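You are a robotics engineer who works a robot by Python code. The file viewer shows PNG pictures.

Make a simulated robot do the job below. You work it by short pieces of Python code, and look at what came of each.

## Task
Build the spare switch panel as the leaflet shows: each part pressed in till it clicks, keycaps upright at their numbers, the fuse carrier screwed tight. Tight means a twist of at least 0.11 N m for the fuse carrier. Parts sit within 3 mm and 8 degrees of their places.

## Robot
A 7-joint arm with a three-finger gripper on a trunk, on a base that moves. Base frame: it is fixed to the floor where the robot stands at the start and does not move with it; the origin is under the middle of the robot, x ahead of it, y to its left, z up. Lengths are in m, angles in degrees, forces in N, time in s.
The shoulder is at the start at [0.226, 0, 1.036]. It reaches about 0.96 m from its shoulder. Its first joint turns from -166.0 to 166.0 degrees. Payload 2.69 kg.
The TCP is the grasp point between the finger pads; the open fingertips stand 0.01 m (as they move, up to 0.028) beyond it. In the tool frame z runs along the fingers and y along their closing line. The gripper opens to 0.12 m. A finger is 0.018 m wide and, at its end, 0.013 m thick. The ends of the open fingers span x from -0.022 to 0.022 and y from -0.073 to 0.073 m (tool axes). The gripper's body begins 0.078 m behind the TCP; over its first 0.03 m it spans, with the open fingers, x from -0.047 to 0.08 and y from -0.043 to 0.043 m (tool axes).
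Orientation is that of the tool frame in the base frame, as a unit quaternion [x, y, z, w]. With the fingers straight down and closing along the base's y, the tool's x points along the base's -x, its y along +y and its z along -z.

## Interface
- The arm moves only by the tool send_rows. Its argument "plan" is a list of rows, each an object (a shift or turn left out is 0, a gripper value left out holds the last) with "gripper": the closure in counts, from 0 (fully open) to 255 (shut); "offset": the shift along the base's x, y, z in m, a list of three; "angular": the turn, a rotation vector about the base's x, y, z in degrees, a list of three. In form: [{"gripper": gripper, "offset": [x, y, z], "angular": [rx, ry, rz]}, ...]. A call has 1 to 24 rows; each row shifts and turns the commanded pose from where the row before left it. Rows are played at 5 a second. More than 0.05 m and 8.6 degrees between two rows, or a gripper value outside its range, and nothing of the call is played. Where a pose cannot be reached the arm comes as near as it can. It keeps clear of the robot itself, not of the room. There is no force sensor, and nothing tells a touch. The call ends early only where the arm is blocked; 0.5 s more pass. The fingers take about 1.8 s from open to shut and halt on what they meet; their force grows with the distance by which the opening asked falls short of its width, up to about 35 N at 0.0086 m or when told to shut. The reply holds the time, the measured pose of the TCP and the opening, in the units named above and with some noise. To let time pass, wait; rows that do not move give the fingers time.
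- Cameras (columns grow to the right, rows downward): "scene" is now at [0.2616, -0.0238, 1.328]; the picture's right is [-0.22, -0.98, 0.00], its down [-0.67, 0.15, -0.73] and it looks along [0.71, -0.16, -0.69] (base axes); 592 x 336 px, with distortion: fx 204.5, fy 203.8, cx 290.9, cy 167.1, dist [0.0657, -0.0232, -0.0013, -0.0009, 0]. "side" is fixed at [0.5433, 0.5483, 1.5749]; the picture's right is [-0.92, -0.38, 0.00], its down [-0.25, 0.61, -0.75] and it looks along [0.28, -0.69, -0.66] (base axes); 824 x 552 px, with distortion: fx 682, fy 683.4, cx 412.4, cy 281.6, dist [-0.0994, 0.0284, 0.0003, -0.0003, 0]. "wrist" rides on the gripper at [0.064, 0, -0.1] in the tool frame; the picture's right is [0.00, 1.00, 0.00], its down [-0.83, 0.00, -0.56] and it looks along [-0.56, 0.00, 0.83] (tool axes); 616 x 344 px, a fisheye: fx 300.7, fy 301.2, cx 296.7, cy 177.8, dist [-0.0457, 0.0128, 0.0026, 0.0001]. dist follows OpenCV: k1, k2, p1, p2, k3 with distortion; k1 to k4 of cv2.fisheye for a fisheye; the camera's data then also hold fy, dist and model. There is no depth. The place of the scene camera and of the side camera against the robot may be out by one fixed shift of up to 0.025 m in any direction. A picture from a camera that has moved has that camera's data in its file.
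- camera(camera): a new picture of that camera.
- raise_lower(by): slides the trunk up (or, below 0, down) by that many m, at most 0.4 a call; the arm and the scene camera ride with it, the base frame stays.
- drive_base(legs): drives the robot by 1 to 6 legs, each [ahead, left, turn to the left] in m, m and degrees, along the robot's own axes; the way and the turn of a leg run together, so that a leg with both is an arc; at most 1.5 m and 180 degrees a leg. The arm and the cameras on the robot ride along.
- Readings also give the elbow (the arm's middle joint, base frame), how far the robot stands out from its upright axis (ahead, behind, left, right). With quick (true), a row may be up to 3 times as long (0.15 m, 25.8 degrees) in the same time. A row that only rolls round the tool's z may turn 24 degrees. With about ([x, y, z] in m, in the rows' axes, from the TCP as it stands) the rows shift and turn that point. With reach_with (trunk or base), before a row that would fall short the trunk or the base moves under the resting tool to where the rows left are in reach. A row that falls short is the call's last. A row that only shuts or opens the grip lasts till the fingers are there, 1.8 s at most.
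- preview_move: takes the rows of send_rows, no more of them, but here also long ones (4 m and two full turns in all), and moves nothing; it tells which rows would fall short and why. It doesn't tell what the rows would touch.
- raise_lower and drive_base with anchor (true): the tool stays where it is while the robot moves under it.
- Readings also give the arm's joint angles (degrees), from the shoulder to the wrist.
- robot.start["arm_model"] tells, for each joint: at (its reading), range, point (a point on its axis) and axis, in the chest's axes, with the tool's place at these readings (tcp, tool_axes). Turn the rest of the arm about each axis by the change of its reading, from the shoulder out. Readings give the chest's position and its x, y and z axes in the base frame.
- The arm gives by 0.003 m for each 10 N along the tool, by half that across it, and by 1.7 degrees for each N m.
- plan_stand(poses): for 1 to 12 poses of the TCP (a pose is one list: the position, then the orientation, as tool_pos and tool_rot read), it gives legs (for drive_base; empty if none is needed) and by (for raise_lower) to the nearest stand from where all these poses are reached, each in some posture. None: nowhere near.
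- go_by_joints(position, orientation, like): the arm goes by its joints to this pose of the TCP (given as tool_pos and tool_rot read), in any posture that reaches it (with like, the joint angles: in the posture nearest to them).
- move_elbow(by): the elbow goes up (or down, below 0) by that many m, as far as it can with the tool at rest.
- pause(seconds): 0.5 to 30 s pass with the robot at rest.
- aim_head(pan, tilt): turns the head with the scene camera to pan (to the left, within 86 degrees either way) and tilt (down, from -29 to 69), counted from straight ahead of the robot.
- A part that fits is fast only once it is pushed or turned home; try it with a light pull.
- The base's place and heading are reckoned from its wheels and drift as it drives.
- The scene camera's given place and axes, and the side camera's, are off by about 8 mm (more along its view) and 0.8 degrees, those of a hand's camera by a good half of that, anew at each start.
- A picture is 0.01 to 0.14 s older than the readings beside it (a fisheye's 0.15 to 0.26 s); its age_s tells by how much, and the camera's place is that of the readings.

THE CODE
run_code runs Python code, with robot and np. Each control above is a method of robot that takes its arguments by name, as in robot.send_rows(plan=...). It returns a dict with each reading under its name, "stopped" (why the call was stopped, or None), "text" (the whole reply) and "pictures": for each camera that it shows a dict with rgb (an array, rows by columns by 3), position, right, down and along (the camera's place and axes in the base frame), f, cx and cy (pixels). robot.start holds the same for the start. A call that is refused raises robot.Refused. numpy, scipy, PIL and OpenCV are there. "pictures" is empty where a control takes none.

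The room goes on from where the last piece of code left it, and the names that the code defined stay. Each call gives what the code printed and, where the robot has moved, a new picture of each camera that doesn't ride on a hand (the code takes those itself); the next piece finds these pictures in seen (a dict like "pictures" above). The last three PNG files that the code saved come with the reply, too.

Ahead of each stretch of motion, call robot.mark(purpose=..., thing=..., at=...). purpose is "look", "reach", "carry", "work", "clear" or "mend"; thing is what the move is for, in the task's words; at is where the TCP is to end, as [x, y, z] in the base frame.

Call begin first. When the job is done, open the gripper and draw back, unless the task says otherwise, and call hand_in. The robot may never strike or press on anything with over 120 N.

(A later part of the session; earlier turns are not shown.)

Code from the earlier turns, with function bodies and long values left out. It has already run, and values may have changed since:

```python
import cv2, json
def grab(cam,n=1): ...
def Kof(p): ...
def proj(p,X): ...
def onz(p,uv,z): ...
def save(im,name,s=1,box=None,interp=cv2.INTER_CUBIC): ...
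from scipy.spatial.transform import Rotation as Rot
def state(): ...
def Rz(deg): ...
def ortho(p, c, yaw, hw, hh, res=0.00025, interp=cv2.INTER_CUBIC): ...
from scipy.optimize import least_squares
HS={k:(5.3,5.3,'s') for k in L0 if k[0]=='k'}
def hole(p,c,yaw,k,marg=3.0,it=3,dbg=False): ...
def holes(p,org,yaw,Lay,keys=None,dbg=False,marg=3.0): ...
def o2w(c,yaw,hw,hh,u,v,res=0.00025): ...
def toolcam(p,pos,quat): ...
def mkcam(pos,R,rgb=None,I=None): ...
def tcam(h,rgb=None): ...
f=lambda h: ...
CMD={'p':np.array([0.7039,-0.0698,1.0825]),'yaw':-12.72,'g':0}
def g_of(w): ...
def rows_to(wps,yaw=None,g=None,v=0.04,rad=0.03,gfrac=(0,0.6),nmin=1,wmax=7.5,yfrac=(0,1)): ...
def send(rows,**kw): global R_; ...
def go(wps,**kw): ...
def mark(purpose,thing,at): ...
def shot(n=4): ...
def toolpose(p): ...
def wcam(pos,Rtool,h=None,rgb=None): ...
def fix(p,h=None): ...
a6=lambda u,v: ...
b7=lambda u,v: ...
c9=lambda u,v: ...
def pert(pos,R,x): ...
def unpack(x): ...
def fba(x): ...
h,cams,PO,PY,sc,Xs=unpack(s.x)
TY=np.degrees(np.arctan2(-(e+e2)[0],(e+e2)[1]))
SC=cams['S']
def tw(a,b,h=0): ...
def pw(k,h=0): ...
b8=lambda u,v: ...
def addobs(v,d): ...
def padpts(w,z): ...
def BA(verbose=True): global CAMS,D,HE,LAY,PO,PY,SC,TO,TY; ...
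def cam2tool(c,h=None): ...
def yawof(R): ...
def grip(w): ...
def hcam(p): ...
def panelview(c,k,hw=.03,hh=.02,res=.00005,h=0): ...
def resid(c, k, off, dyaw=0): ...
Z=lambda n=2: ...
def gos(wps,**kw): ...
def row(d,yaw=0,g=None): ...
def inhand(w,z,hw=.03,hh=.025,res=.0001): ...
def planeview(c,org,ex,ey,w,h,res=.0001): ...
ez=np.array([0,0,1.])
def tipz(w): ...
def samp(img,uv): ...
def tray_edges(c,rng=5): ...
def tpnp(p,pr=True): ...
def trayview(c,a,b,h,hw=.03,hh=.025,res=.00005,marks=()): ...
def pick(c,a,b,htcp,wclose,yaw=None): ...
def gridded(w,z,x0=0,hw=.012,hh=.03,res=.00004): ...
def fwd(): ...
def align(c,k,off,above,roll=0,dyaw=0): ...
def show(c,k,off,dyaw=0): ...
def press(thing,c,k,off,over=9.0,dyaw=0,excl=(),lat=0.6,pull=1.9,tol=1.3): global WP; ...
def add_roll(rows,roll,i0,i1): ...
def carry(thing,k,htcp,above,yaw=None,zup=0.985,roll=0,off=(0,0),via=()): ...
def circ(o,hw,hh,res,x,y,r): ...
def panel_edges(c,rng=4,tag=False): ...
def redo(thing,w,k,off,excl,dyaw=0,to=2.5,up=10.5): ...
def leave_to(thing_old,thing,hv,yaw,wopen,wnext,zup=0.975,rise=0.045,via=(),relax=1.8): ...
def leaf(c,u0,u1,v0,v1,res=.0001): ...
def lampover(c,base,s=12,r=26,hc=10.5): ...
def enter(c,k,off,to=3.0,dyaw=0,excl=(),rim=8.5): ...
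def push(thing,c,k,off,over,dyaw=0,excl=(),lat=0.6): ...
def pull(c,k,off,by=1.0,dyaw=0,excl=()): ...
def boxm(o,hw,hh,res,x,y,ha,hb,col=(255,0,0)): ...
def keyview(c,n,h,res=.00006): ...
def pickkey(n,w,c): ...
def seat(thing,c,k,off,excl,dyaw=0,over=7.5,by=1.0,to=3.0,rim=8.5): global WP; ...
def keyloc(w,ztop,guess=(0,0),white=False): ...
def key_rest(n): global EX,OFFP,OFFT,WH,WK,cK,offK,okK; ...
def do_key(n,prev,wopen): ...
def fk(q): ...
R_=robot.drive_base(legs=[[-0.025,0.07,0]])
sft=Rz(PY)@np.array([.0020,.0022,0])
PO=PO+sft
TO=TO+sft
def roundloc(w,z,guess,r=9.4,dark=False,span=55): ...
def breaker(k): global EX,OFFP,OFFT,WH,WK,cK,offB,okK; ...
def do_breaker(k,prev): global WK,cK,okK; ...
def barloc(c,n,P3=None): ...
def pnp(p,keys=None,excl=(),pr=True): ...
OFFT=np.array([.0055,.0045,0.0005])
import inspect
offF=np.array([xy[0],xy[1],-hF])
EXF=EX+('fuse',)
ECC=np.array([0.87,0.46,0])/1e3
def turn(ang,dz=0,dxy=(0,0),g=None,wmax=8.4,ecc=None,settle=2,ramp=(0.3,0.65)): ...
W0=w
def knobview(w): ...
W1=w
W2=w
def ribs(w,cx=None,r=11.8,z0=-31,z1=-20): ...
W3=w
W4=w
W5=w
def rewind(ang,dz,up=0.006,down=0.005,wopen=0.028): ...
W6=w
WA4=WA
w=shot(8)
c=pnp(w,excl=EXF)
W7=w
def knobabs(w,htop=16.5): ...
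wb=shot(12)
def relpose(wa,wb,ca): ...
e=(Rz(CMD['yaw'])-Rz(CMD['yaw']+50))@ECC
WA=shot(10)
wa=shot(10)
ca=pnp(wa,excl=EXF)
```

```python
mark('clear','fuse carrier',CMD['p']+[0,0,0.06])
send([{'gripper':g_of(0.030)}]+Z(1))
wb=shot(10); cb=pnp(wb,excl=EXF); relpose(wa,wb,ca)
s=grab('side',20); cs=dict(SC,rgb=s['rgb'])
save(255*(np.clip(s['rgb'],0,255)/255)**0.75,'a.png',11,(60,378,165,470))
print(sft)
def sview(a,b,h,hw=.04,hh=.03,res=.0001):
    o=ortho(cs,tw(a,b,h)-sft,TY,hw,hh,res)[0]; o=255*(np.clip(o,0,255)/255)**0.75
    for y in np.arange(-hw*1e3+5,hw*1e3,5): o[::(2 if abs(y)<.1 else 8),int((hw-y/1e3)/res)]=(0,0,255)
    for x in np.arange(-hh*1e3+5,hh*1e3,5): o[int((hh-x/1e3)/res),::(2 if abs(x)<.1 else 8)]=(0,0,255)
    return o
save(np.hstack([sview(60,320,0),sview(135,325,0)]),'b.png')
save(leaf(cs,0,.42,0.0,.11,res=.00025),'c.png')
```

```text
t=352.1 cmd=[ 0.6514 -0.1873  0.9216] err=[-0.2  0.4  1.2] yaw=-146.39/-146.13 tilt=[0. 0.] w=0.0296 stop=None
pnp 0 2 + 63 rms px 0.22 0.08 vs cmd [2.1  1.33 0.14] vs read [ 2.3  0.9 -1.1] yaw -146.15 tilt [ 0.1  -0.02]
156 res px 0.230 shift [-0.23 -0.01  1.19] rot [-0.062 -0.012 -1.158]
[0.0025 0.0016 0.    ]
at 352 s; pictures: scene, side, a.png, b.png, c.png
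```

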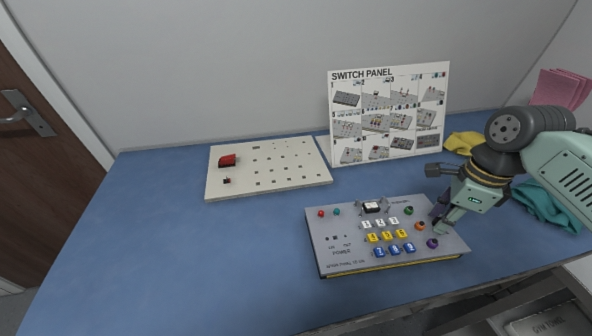

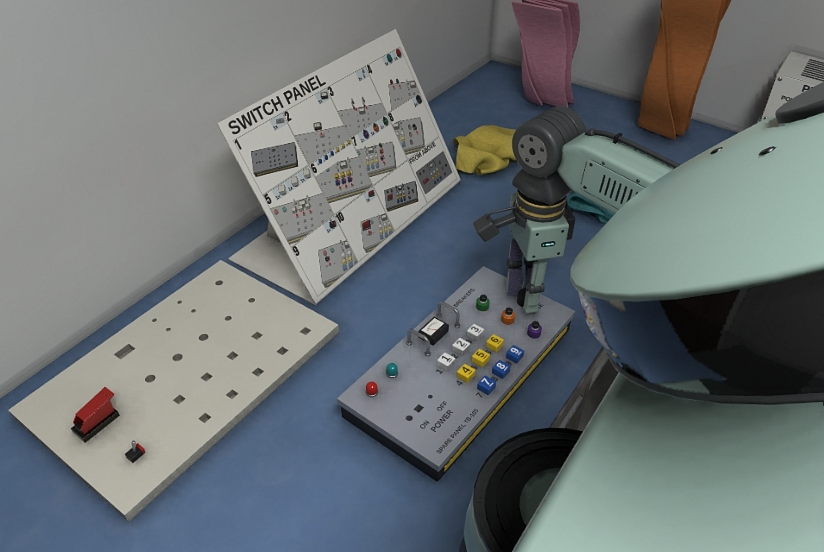

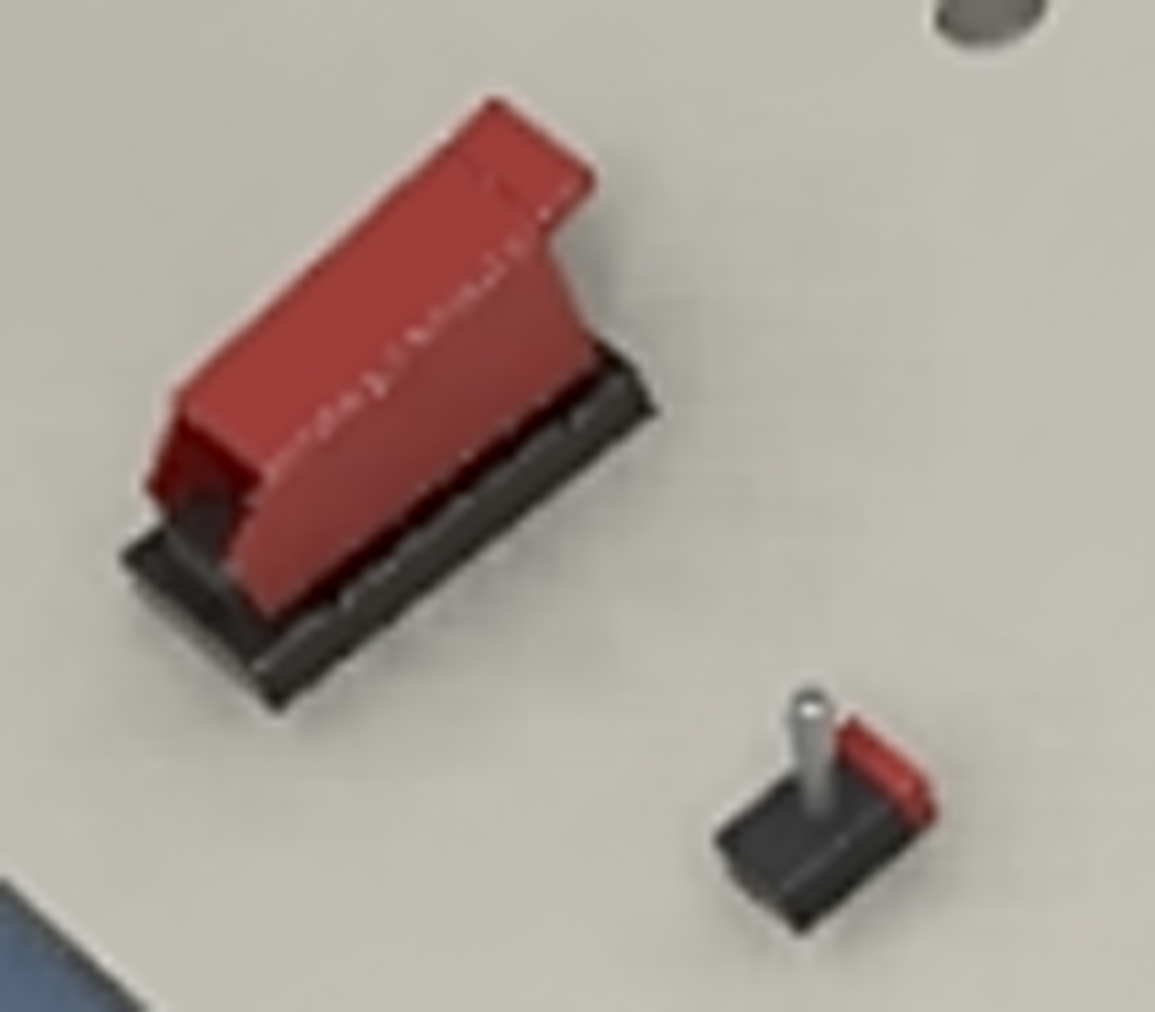

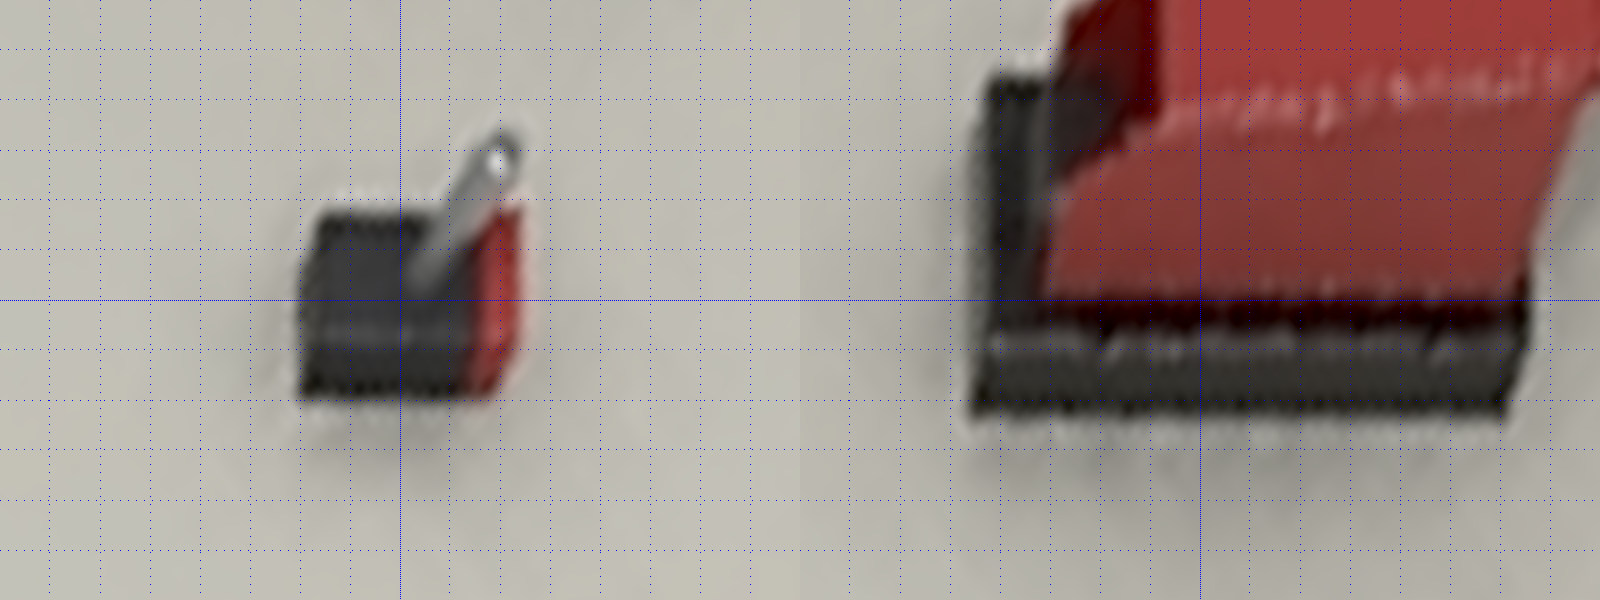

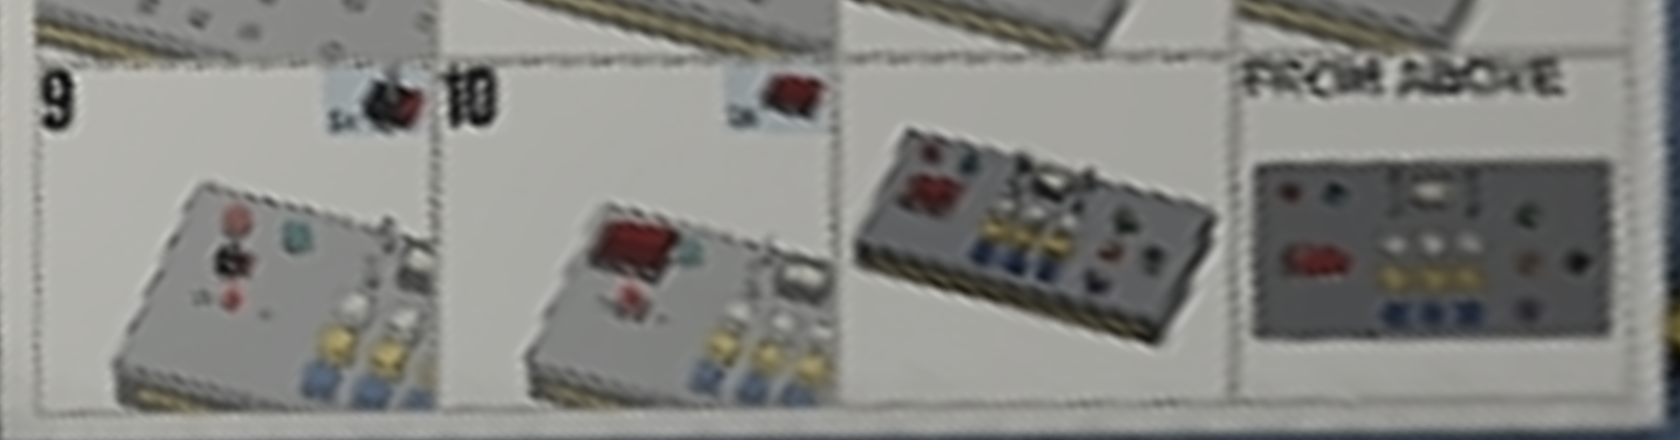

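```python
EX=EXF
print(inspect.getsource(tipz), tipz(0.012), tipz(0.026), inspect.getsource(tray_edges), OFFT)
OFFT=np.array([3.5,2.5,1.0])/1e3
YG=TY-90
hv=tw(55.9,320.2,30+22)-OFFT; p0=CMD['p'].copy()
CMD['p']=p0+[0,0,.004]
rows=rows_to([[p0[0],p0[1],0.99],[hv[0],hv[1],0.975],hv+[0,0,.003]],yaw=YG,g=g_of(0.030),v=0.046,rad=0.03,yfrac=(0.2,0.85)); CMD['p']=p0
rows=[row([0,0,.004])]+rows+[row([0,0,-.003])]
print(len(rows),hv,max(np.linalg.norm(r['offset']) for r in rows))
print(robot.preview_move(plan=rows)['text'])
p1=tw(136.6,321.3,30); p2=pw('tog',30)
print(robot.preview_move(plan=[row(hv-p0,YG-CMD['yaw']),row([0,0,-.022]),row([0,0,.09]),row(p2-hv-[0,0,.068],-3),row([0,0,.06]),row(p1-p2-[0,0,.06],3)])['text'])
```

```text
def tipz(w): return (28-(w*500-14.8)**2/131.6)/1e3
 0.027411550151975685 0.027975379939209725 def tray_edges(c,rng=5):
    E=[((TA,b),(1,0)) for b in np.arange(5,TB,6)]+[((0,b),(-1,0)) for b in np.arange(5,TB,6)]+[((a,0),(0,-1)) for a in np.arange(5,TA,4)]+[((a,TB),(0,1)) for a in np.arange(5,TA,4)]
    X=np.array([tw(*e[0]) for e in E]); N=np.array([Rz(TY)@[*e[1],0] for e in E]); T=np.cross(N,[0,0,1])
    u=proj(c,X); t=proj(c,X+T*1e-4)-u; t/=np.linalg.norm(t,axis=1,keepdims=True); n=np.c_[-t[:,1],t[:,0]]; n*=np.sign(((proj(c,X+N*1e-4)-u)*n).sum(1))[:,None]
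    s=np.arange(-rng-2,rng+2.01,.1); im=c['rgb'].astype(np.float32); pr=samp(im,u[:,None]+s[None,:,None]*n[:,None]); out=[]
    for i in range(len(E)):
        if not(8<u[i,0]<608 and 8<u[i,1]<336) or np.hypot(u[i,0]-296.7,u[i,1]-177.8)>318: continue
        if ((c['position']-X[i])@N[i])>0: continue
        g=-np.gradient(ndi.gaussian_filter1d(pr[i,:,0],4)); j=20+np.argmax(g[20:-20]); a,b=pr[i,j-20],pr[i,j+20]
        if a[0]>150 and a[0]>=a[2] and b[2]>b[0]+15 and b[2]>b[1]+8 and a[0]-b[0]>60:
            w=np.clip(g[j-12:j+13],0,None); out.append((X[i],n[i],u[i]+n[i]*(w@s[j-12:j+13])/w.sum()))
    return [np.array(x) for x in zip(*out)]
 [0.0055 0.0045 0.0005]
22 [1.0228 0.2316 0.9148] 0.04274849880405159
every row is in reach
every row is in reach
at 352 s; pictures: scene, side
```

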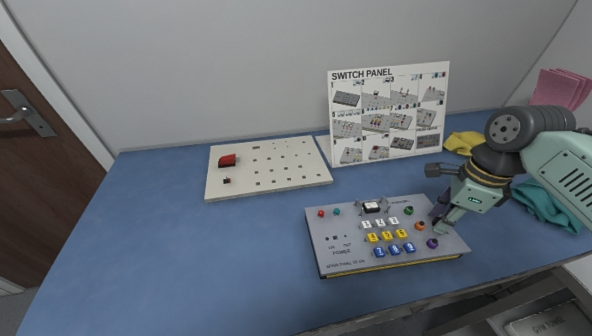

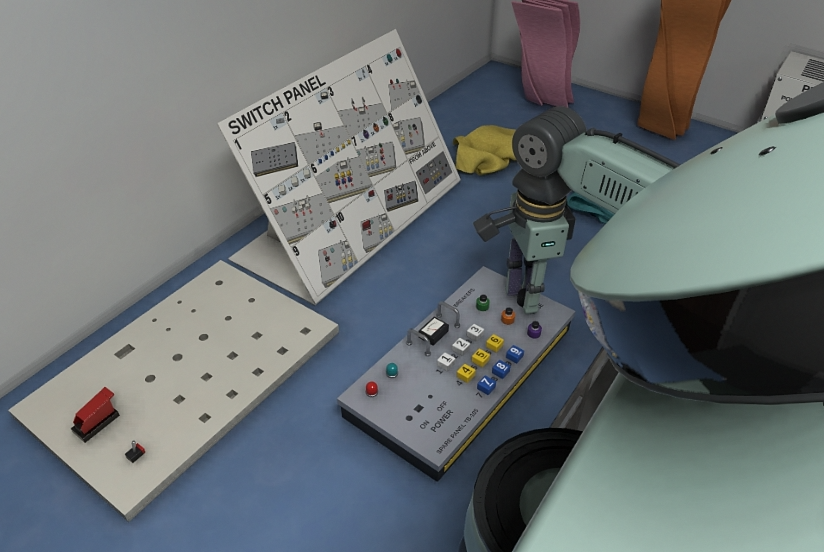

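```python
mark('reach','toggle switch',tw(55.9,320.2,30))
send(rows+Z()); print(R_['joint angles'],R_['elbow'])
w=shot(6); c=tpnp(w); save(w,'w.png',2)
print('tcp in tray',(c['tp']-TO)@Rz(TY)*1e3)
def tv(c,a,b,h,hw=.025,hh=.02,res=.00006,box=None):
    o=ortho(c,tw(a,b,h),TY,hw,hh,res)[0]; o=255*(np.clip(o,0,255)/255)**0.6
    for y in np.arange(-hw*1e3+5,hw*1e3,5): o[::(3 if abs(y)<.1 else 10),int((hw-y/1e3)/res)]=(0,0,255)
    for x in np.arange(-hh*1e3+5,hh*1e3,5): o[int((hh-x/1e3)/res),::(3 if abs(x)<.1 else 10)]=(0,0,255)
    if box: boxm(o,hw,hh,res,0,0,*box,col=(0,255,0))
    return o
save(np.hstack([tv(c,55.9,320.2,0,box=(6,9.9)),tv(c,55.9,320.2,8.8,box=(6,9.9))]),'a.png')
```

```text
t=357.0 cmd=[1.0228 0.2316 0.9148] err=[ 2.3 -1.3  1.3] yaw=-103.49/-103.40 tilt=[-0.22 -0.46] w=0.0296 stop=None
[44.3, 106.8, -86.8, 101.2, 107.0, -90.1, 148.2] [0.7471, 0.0028, 1.1441]
tray 79 rms px 0.06 vs cmd [2.74 2.63 1.04] yaw -103.21 tilt [-0.04 -0.03]
tcp in tray [ 55.1274 320.1523  52.0368]
at 357 s; pictures: scene, side, w.png, a.png
```

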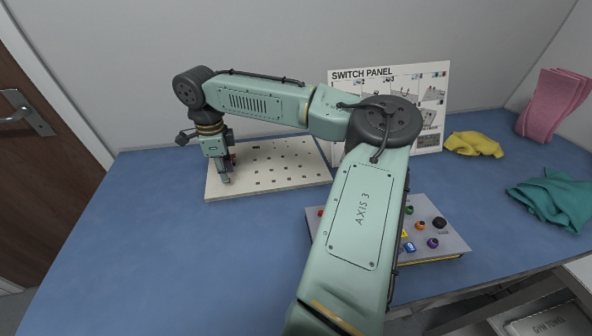

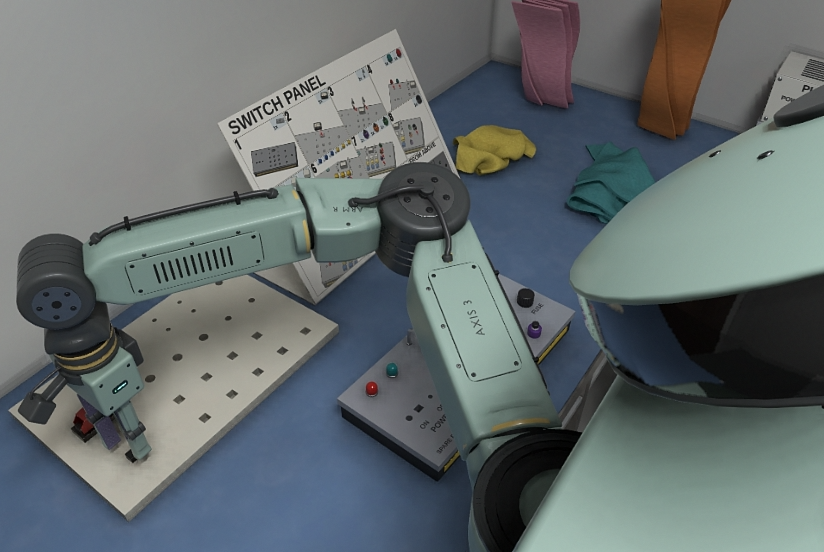

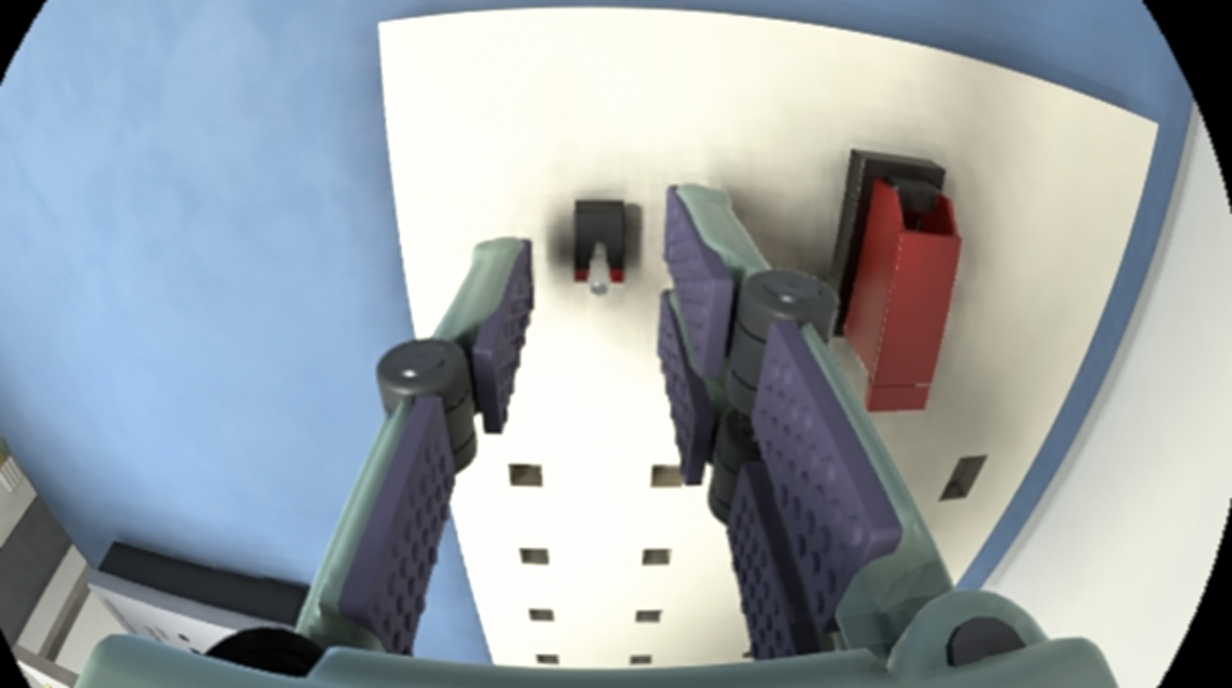

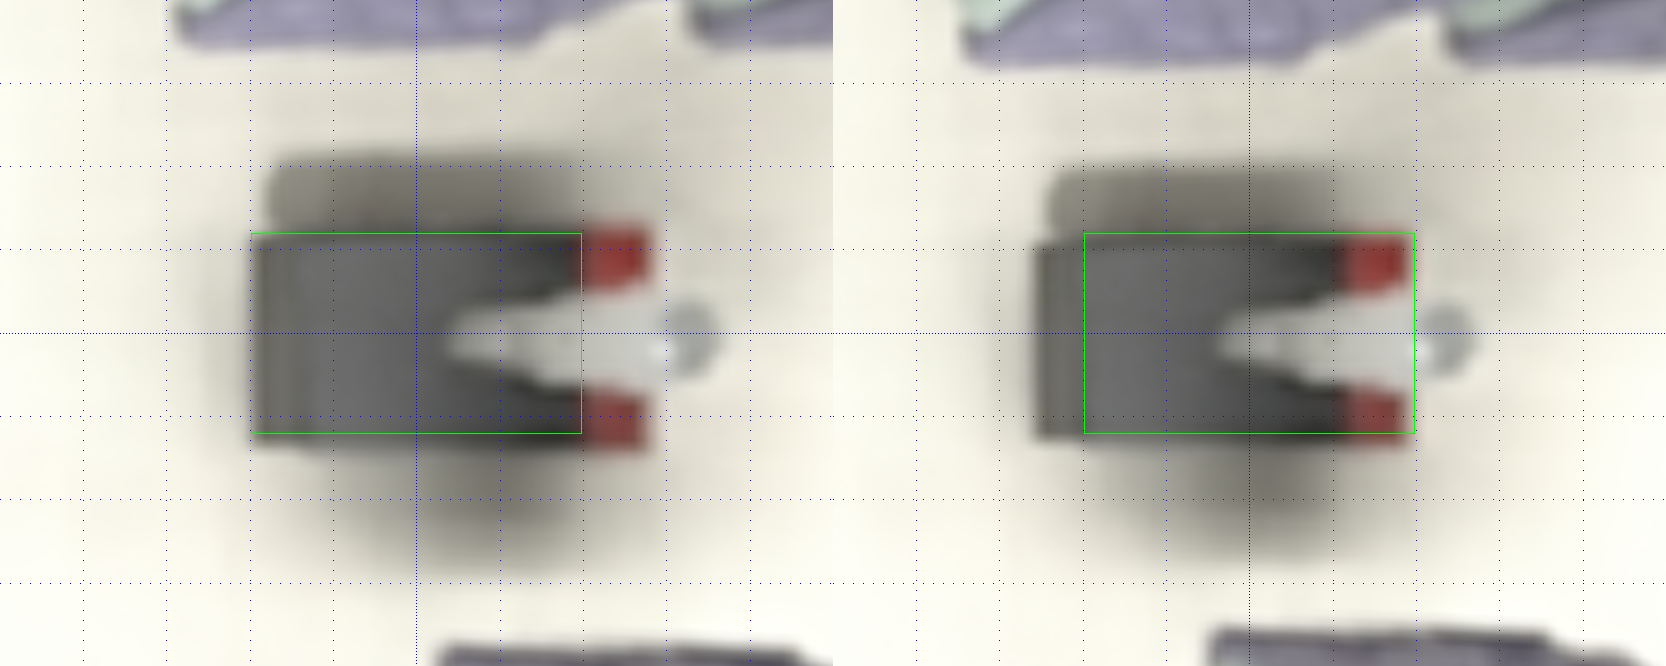

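```python
WT=w; cT=c
pick(c,55.45,320.4,29.8,0.003,yaw=TY-90-0.2)
send(Z(2))
w=shot(6); c=tpnp(w); WTg=w; cTg=c
tp=(c['tp']-TO)@Rz(TY)*1e3; print('tcp in tray',tp); hT=tp[2]
o=gridded(w,-hT,0,.016,.02,.00005); boxm(o,.016,.02,.00005,0,0,9.8,6.25,(0,255,0))
o2=gridded(w,-hT+8.8,0,.016,.02,.00005); boxm(o2,.016,.02,.00005,0,0,9.8,6.25,(0,255,0))
save(np.hstack([o,o2]),'a.png')
save(np.vstack([tv(cT,136.6,321.3,0,.05,.03,.0001,box=(13.2,26.85)),tv(cT,136.6,321.3,8.7,.05,.03,.0001,box=(13.2,26.85))]),'b.png')
```

```text
pick corr [  0.32   0.25 -22.24] -0.39
t=358.1 cmd=[1.0232 0.2317 0.8926] err=[-0.3 -0.6  2.1] yaw=-103.97/-103.79 tilt=[-0.13 -0.39] w=0.0296 stop=None
t=359.1 cmd=[1.0232 0.2317 0.8926] err=[ 0.8 -0.3  2. ] yaw=-103.97/-103.79 tilt=[ 0.03 -0.41] w=0.0132 stop=None
t=359.6 cmd=[1.0232 0.2317 0.8926] err=[ 0.8 -0.3  2. ] yaw=-103.97/-103.79 tilt=[ 0.03 -0.41] w=0.0132 stop=None
tray 65 rms px 0.04 vs cmd [2.87 2.62 1.29] yaw -103.68 tilt [-0.01 -0.01]
tcp in tray [ 55.5808 320.4184  30.0541]
at 360 s; pictures: scene, side, a.png, b.png
```

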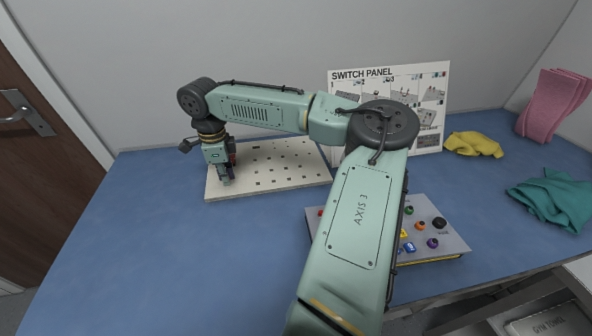

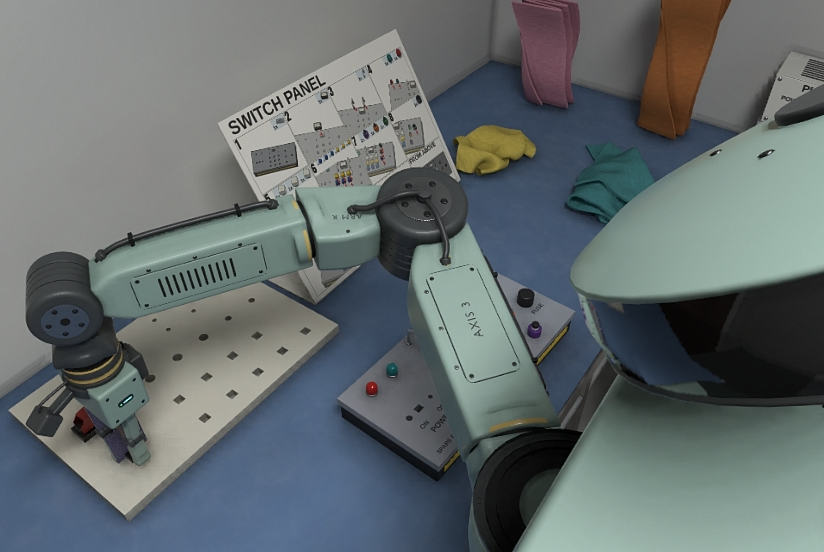

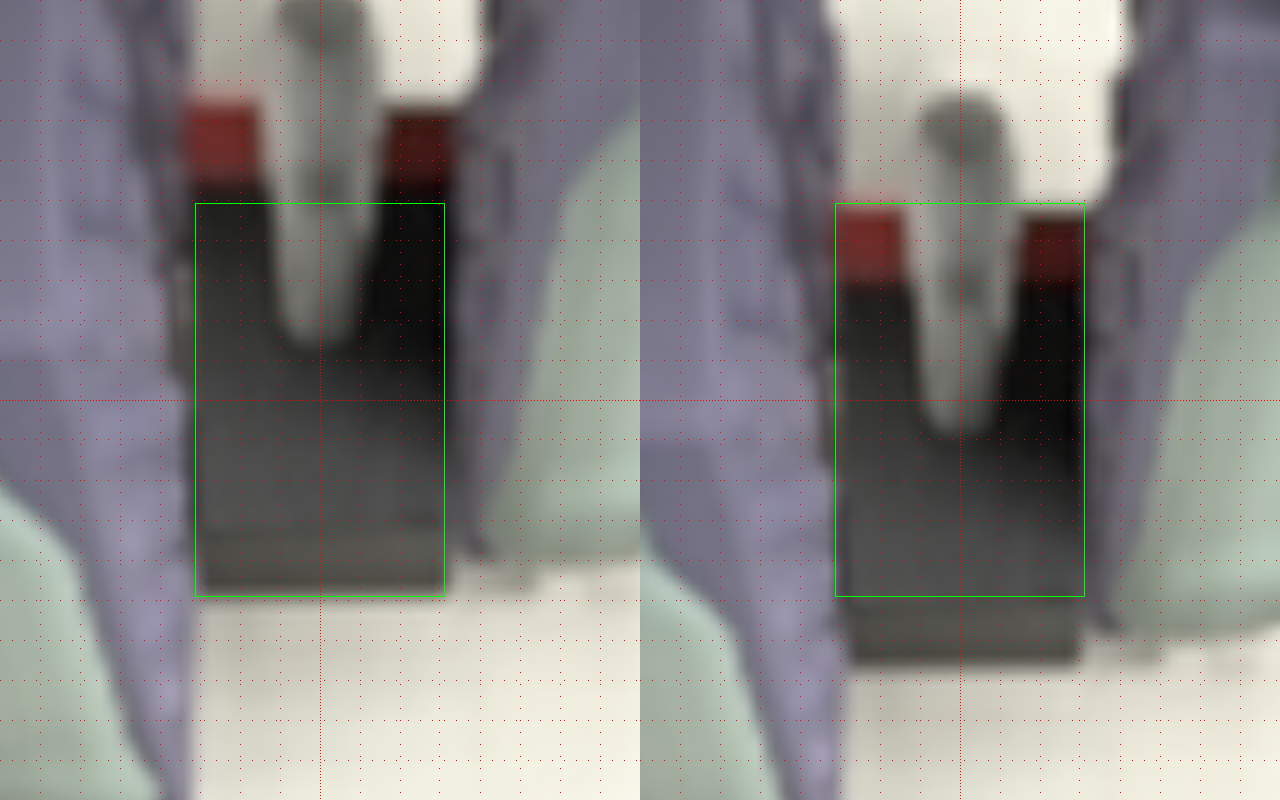

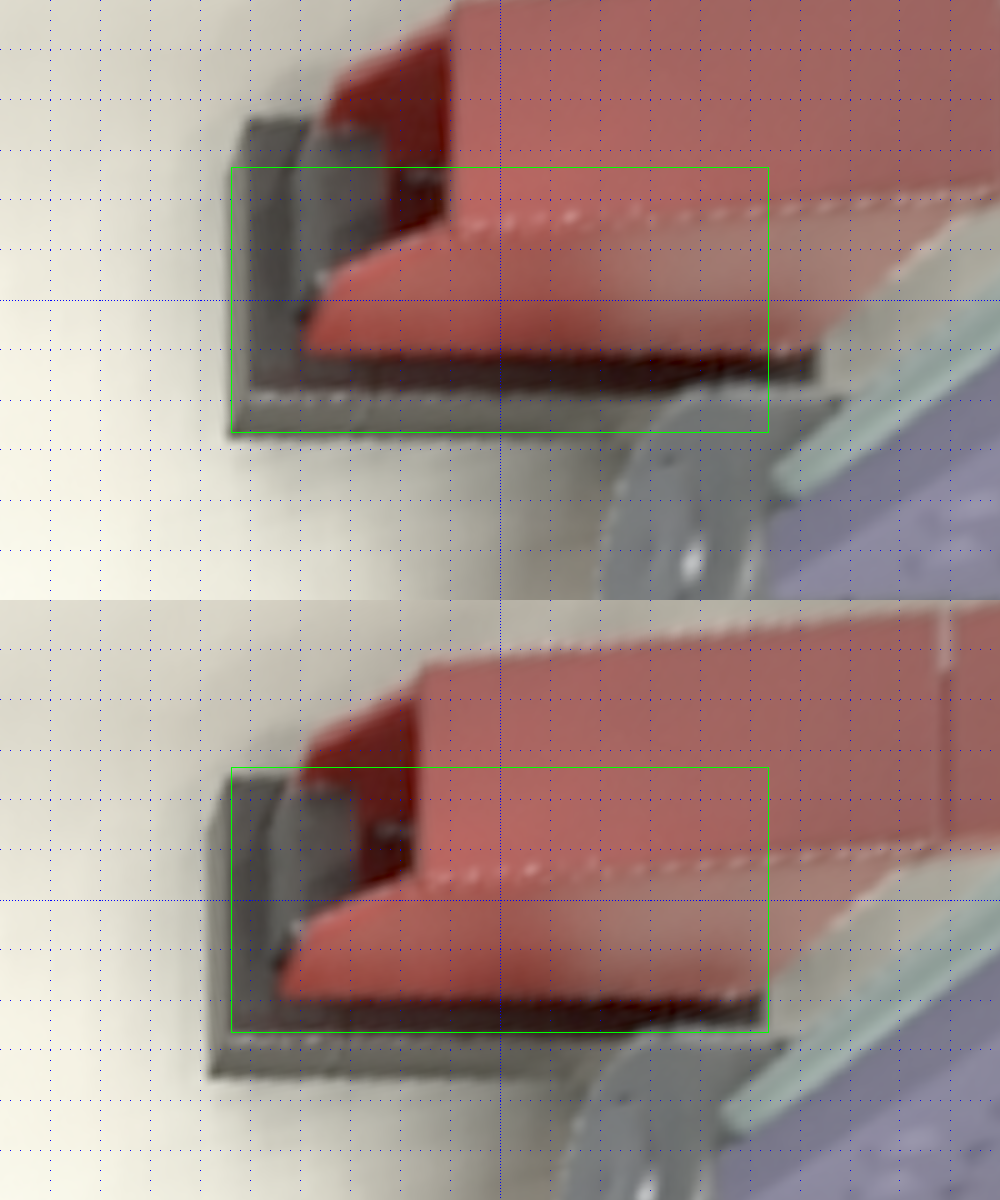

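```python
offT=np.array([-0.05,-0.2,-hT])
carry('toggle switch','tog',hT,13.5,yaw=PY-90,zup=0.968,off=offT[:2])
print(R_['joint angles'])
EXT=EX+('tog',)
w=shot(6); c=pnp(w,excl=EXT); show(c,'tog',offT,-90); save(w,'w.png',2)
def togview(w):
    o=gridded(w,-hT,0,.016,.02,.00005); boxm(o,.016,.02,.00005,0,0,9.8,6.25,(0,255,0))
    o2=gridded(w,-hT+8.8,0,.016,.02,.00005); boxm(o2,.016,.02,.00005,0,0,9.8,6.25,(0,255,0)); return np.hstack([o,o2])
save(togview(w),'a.png')
s=grab('side',16); cs=dict(SC,rgb=s['rgb'])
save(sview(55.45,320.4,0,.025,.02,.00006),'b.png')
```

```text
t=363.3 cmd=[0.7239 0.0482 0.9325] err=[ 0.4  1.2 -0.7] yaw=-106.01/-106.19 tilt=[-0.32 -0.53] w=0.0132 stop=None
[106.7, 100.2, -68.0, 137.6, 113.0, -97.1, 127.7]
pnp 1 4 + 52 rms px 0.23 0.12 vs cmd [ 2.44  2.7  -0.62] vs read [2.  1.5 0.1] yaw -105.97 tilt [-0.33 -0.08]
  to go (fwd,left,up) mm [ -0.48  -0.   -13.18] yaw -0.22
at 363 s; pictures: scene, side, w.png, a.png, b.png
```

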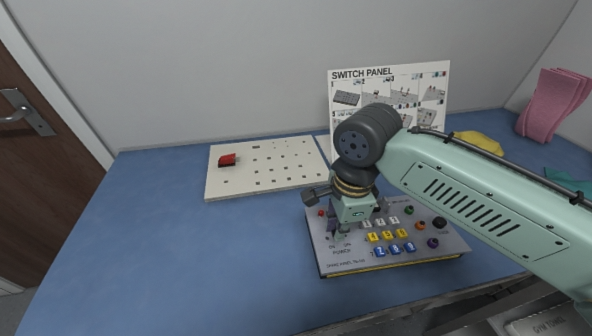

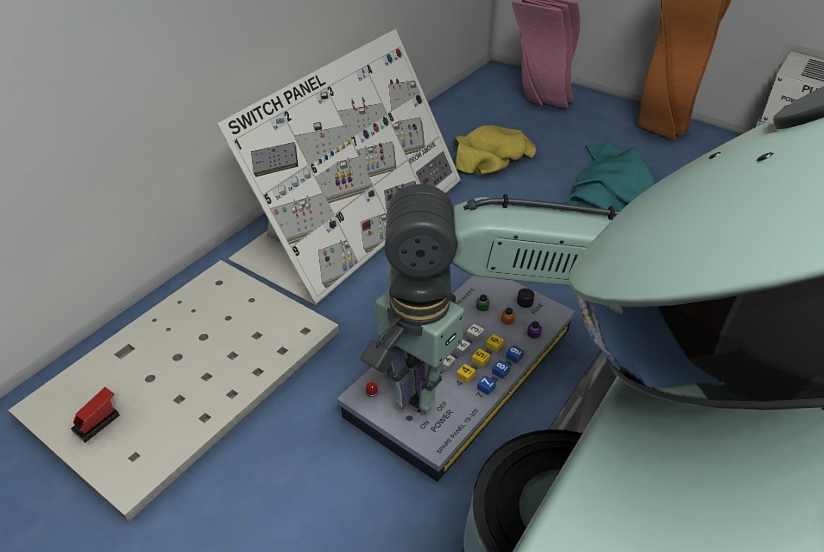

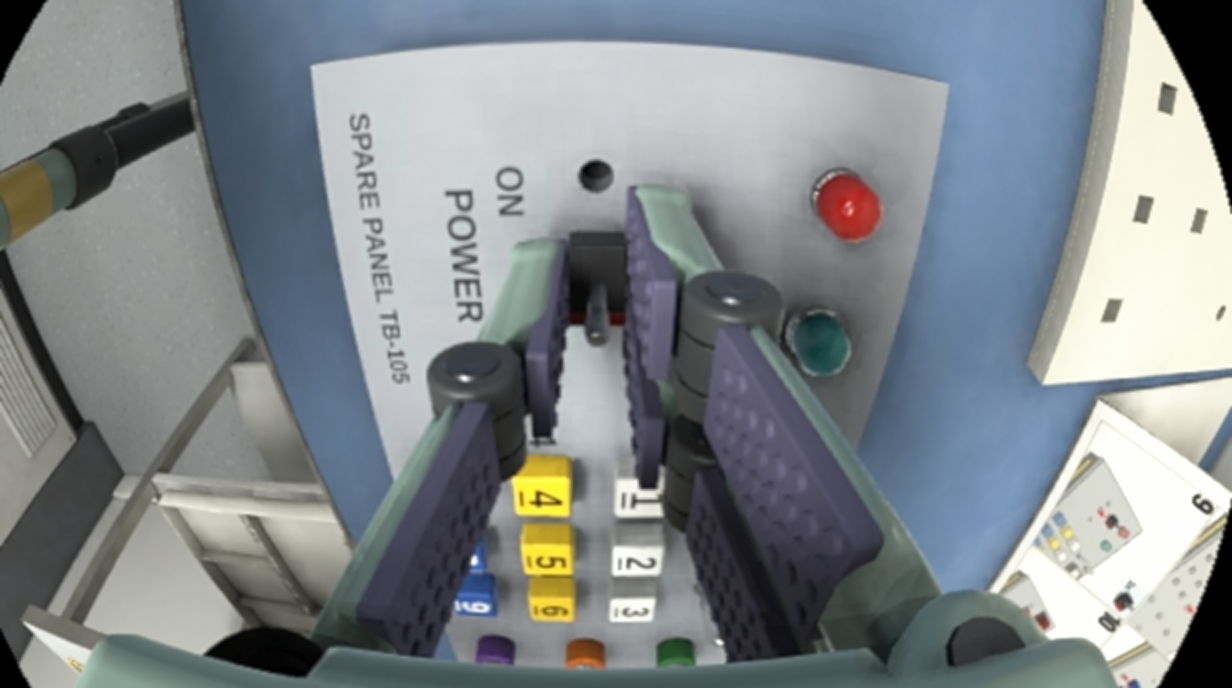

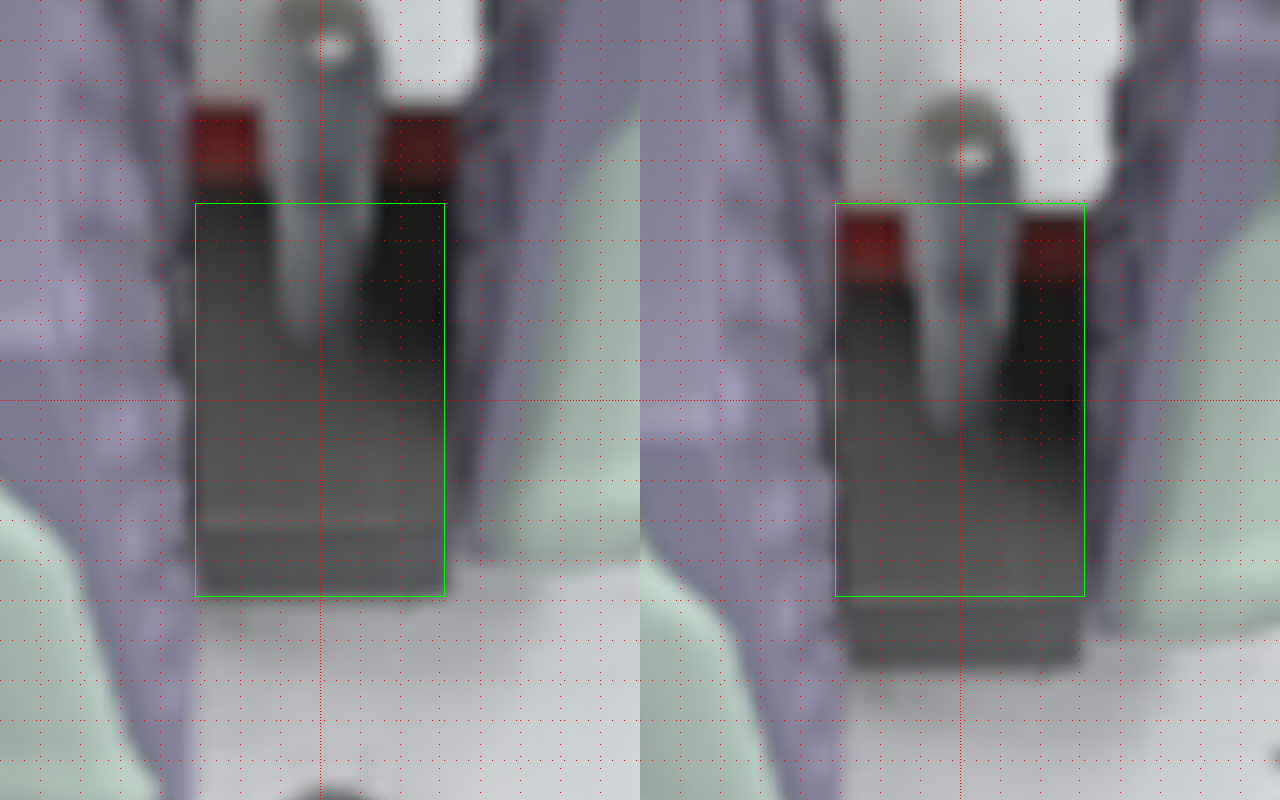

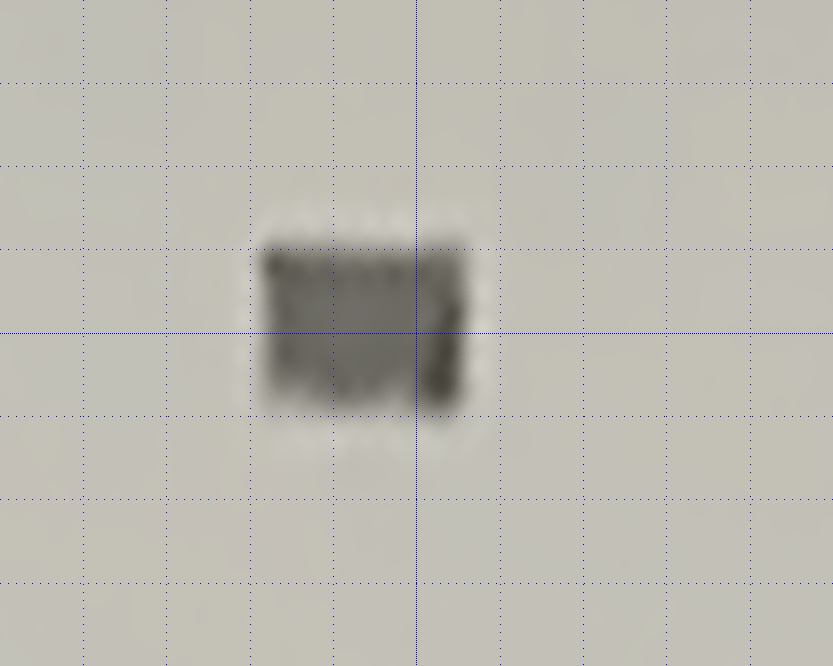

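```python
s=grab('side',30); cs=dict(SC,rgb=s['rgb'])
im=255*(np.clip(s['rgb'],0,255)/255)**0.6
save(im,'a.png',16,(392,378,448,428))
w=shot(20); c=pnp(w,excl=EXT); print(hcam(w)['position'],HS['tog'])
o=ortho(hcam(w),[-.008,0,-hT/1e3],0,.012,.012,.00003)[0]; lo,hi=np.percentile(o,[2,98]); o=np.clip((o-lo)/(hi-lo),0,1)*255
sc=grab('scene',20); z=cv2.resize(255*(np.clip(sc['rgb'][218:250,320:352],0,255)/255)**0.6,(800,800),interpolation=cv2.INTER_CUBIC)
save(np.hstack([o,z]),'b.png')
save(np.hstack([planeview(cs,pw('tog')-sft,Rz(PY)@[1,0,0]*-1,ez,.04,.04,.00006),planeview(cs,pw('tog')-sft,Rz(PY)@[0,-1,0],ez,.04,.04,.00006)])*1.8,'c.png')
```

```text
pnp 1 4 + 52 rms px 0.22 0.11 vs cmd [ 2.44  2.7  -0.62] vs read [2.  1.5 0.1] yaw -105.97 tilt [-0.33 -0.09]
[-0.0615 -0.0004  0.097 ] (4.2, 5.3, 's')
at 363 s; pictures: a.png, b.png, c.png
```

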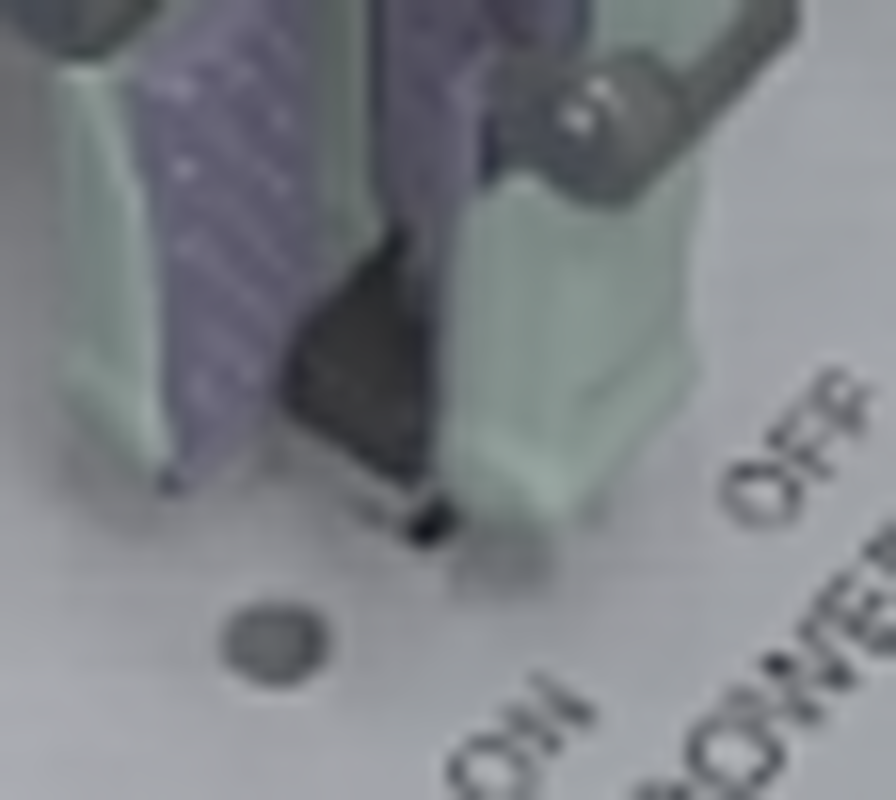

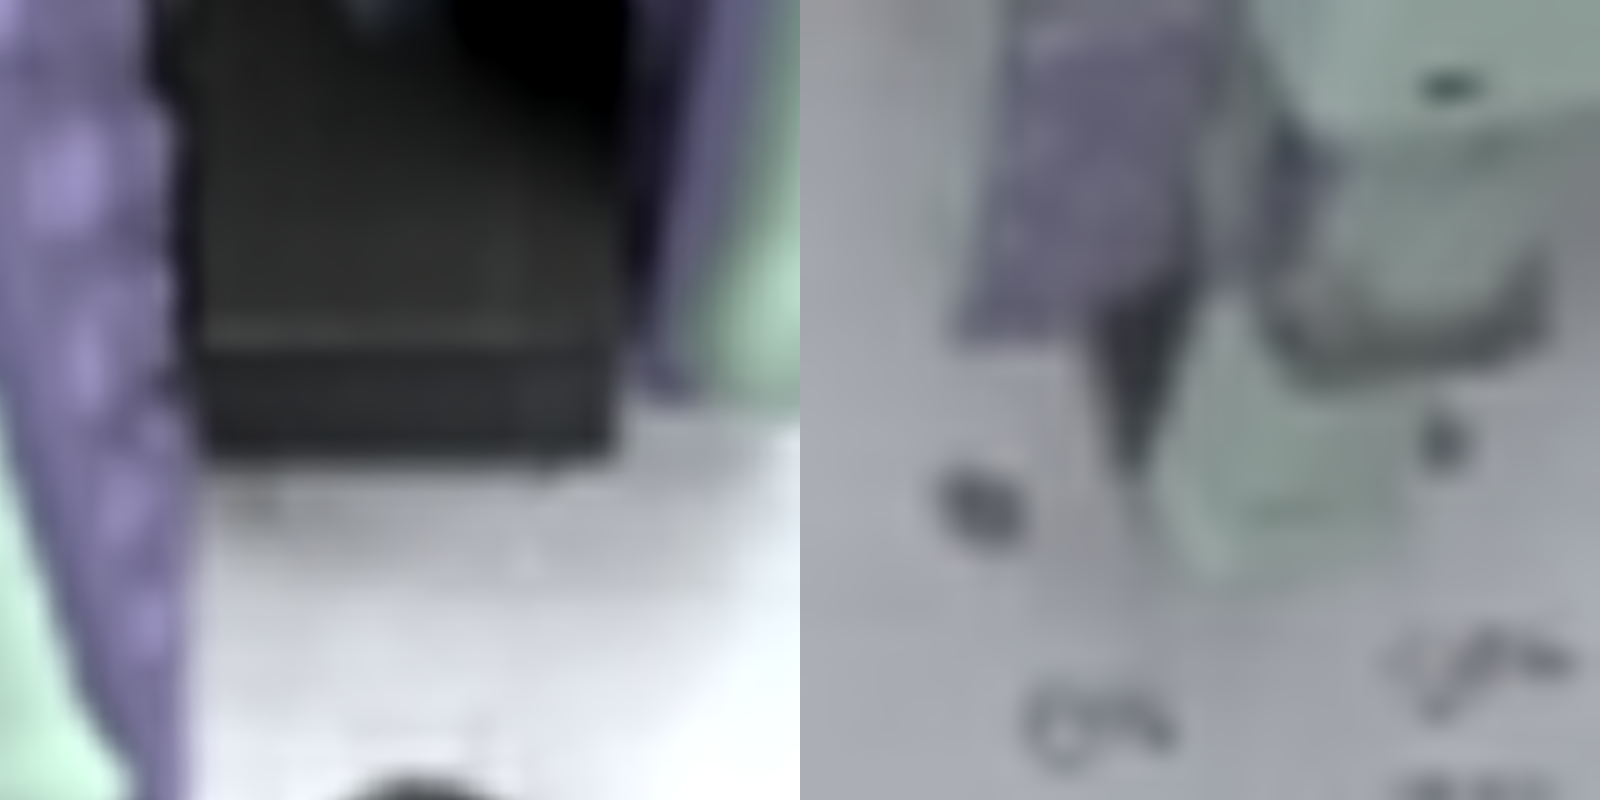

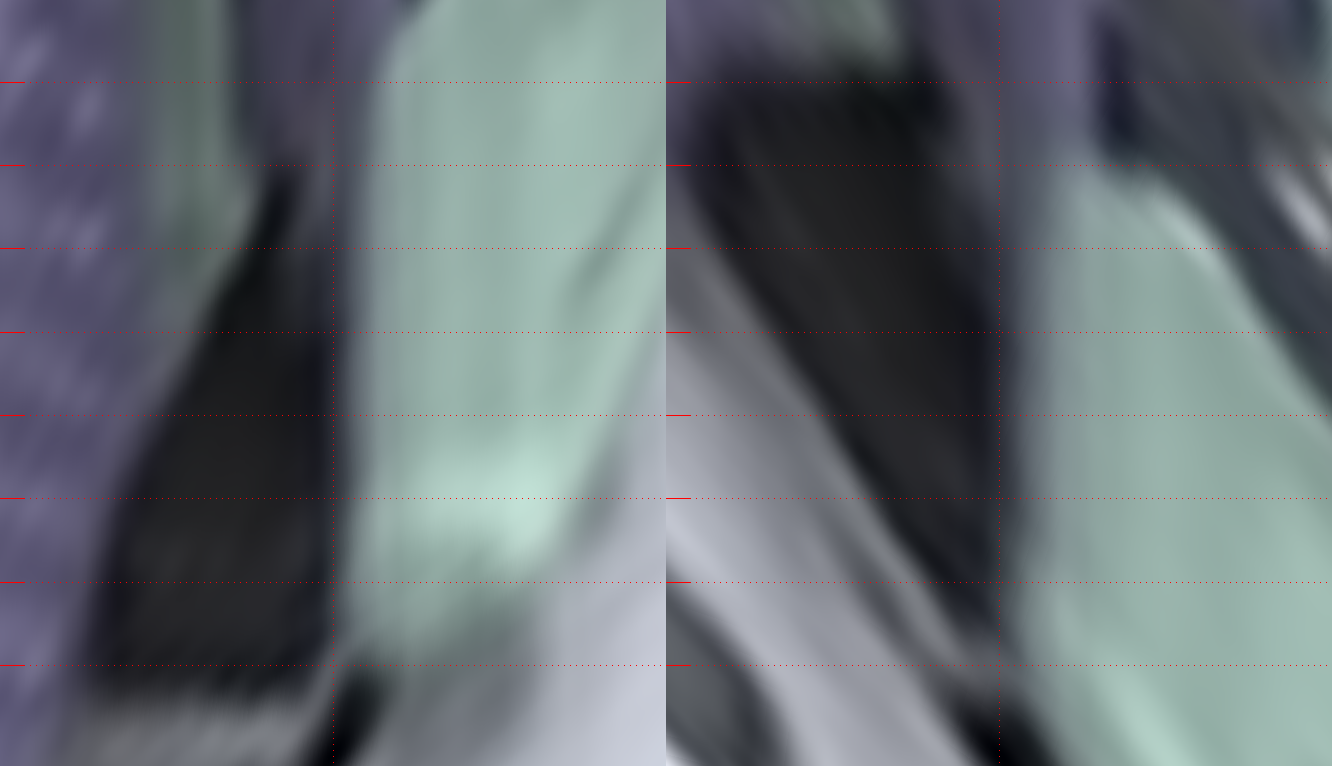

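```python
offT=np.array([-3.25,-0.2,-hT])
d,dy=resid(c,'tog',offT,-90)
send([row([d[0]*.6,d[1]*.6,-.0008],dy*.6),row([d[0]*.4,d[1]*.4,-.0012],dy*.4)]+Z())
w=shot(12); c=pnp(w,excl=EXT); d=show(c,'tog',offT,-90)
o=gridded(w,-hT-8.3,-4,.012,.012,.00003); boxm(o,.012,.012,.00003,offT[0]+4,offT[1],4.55,3.45,(0,255,0))
o2=panelview(c,'tog',.012,.012,.00003); o2=255*(np.clip(o2,0,255)/255)**0.7
save(np.hstack([o,np.rot90(o2)]),'a.png')
```

```text
t=364.2 cmd=[0.7226 0.0452 0.9305] err=[ 2.4  1.  -1. ] yaw=-106.58/-106.42 tilt=[-0.09 -0.07] w=0.0132 stop=None
pnp 1 3 + 54 rms px 0.15 0.11 vs cmd [ 2.74  3.28 -0.26] vs read [0.3 2.3 0.7] yaw -106.43 tilt [-0.08  0.33]
  to go (fwd,left,up) mm [ -0.21  -0.89 -11.56] yaw 0.23
at 364 s; pictures: scene, side, a.png
```

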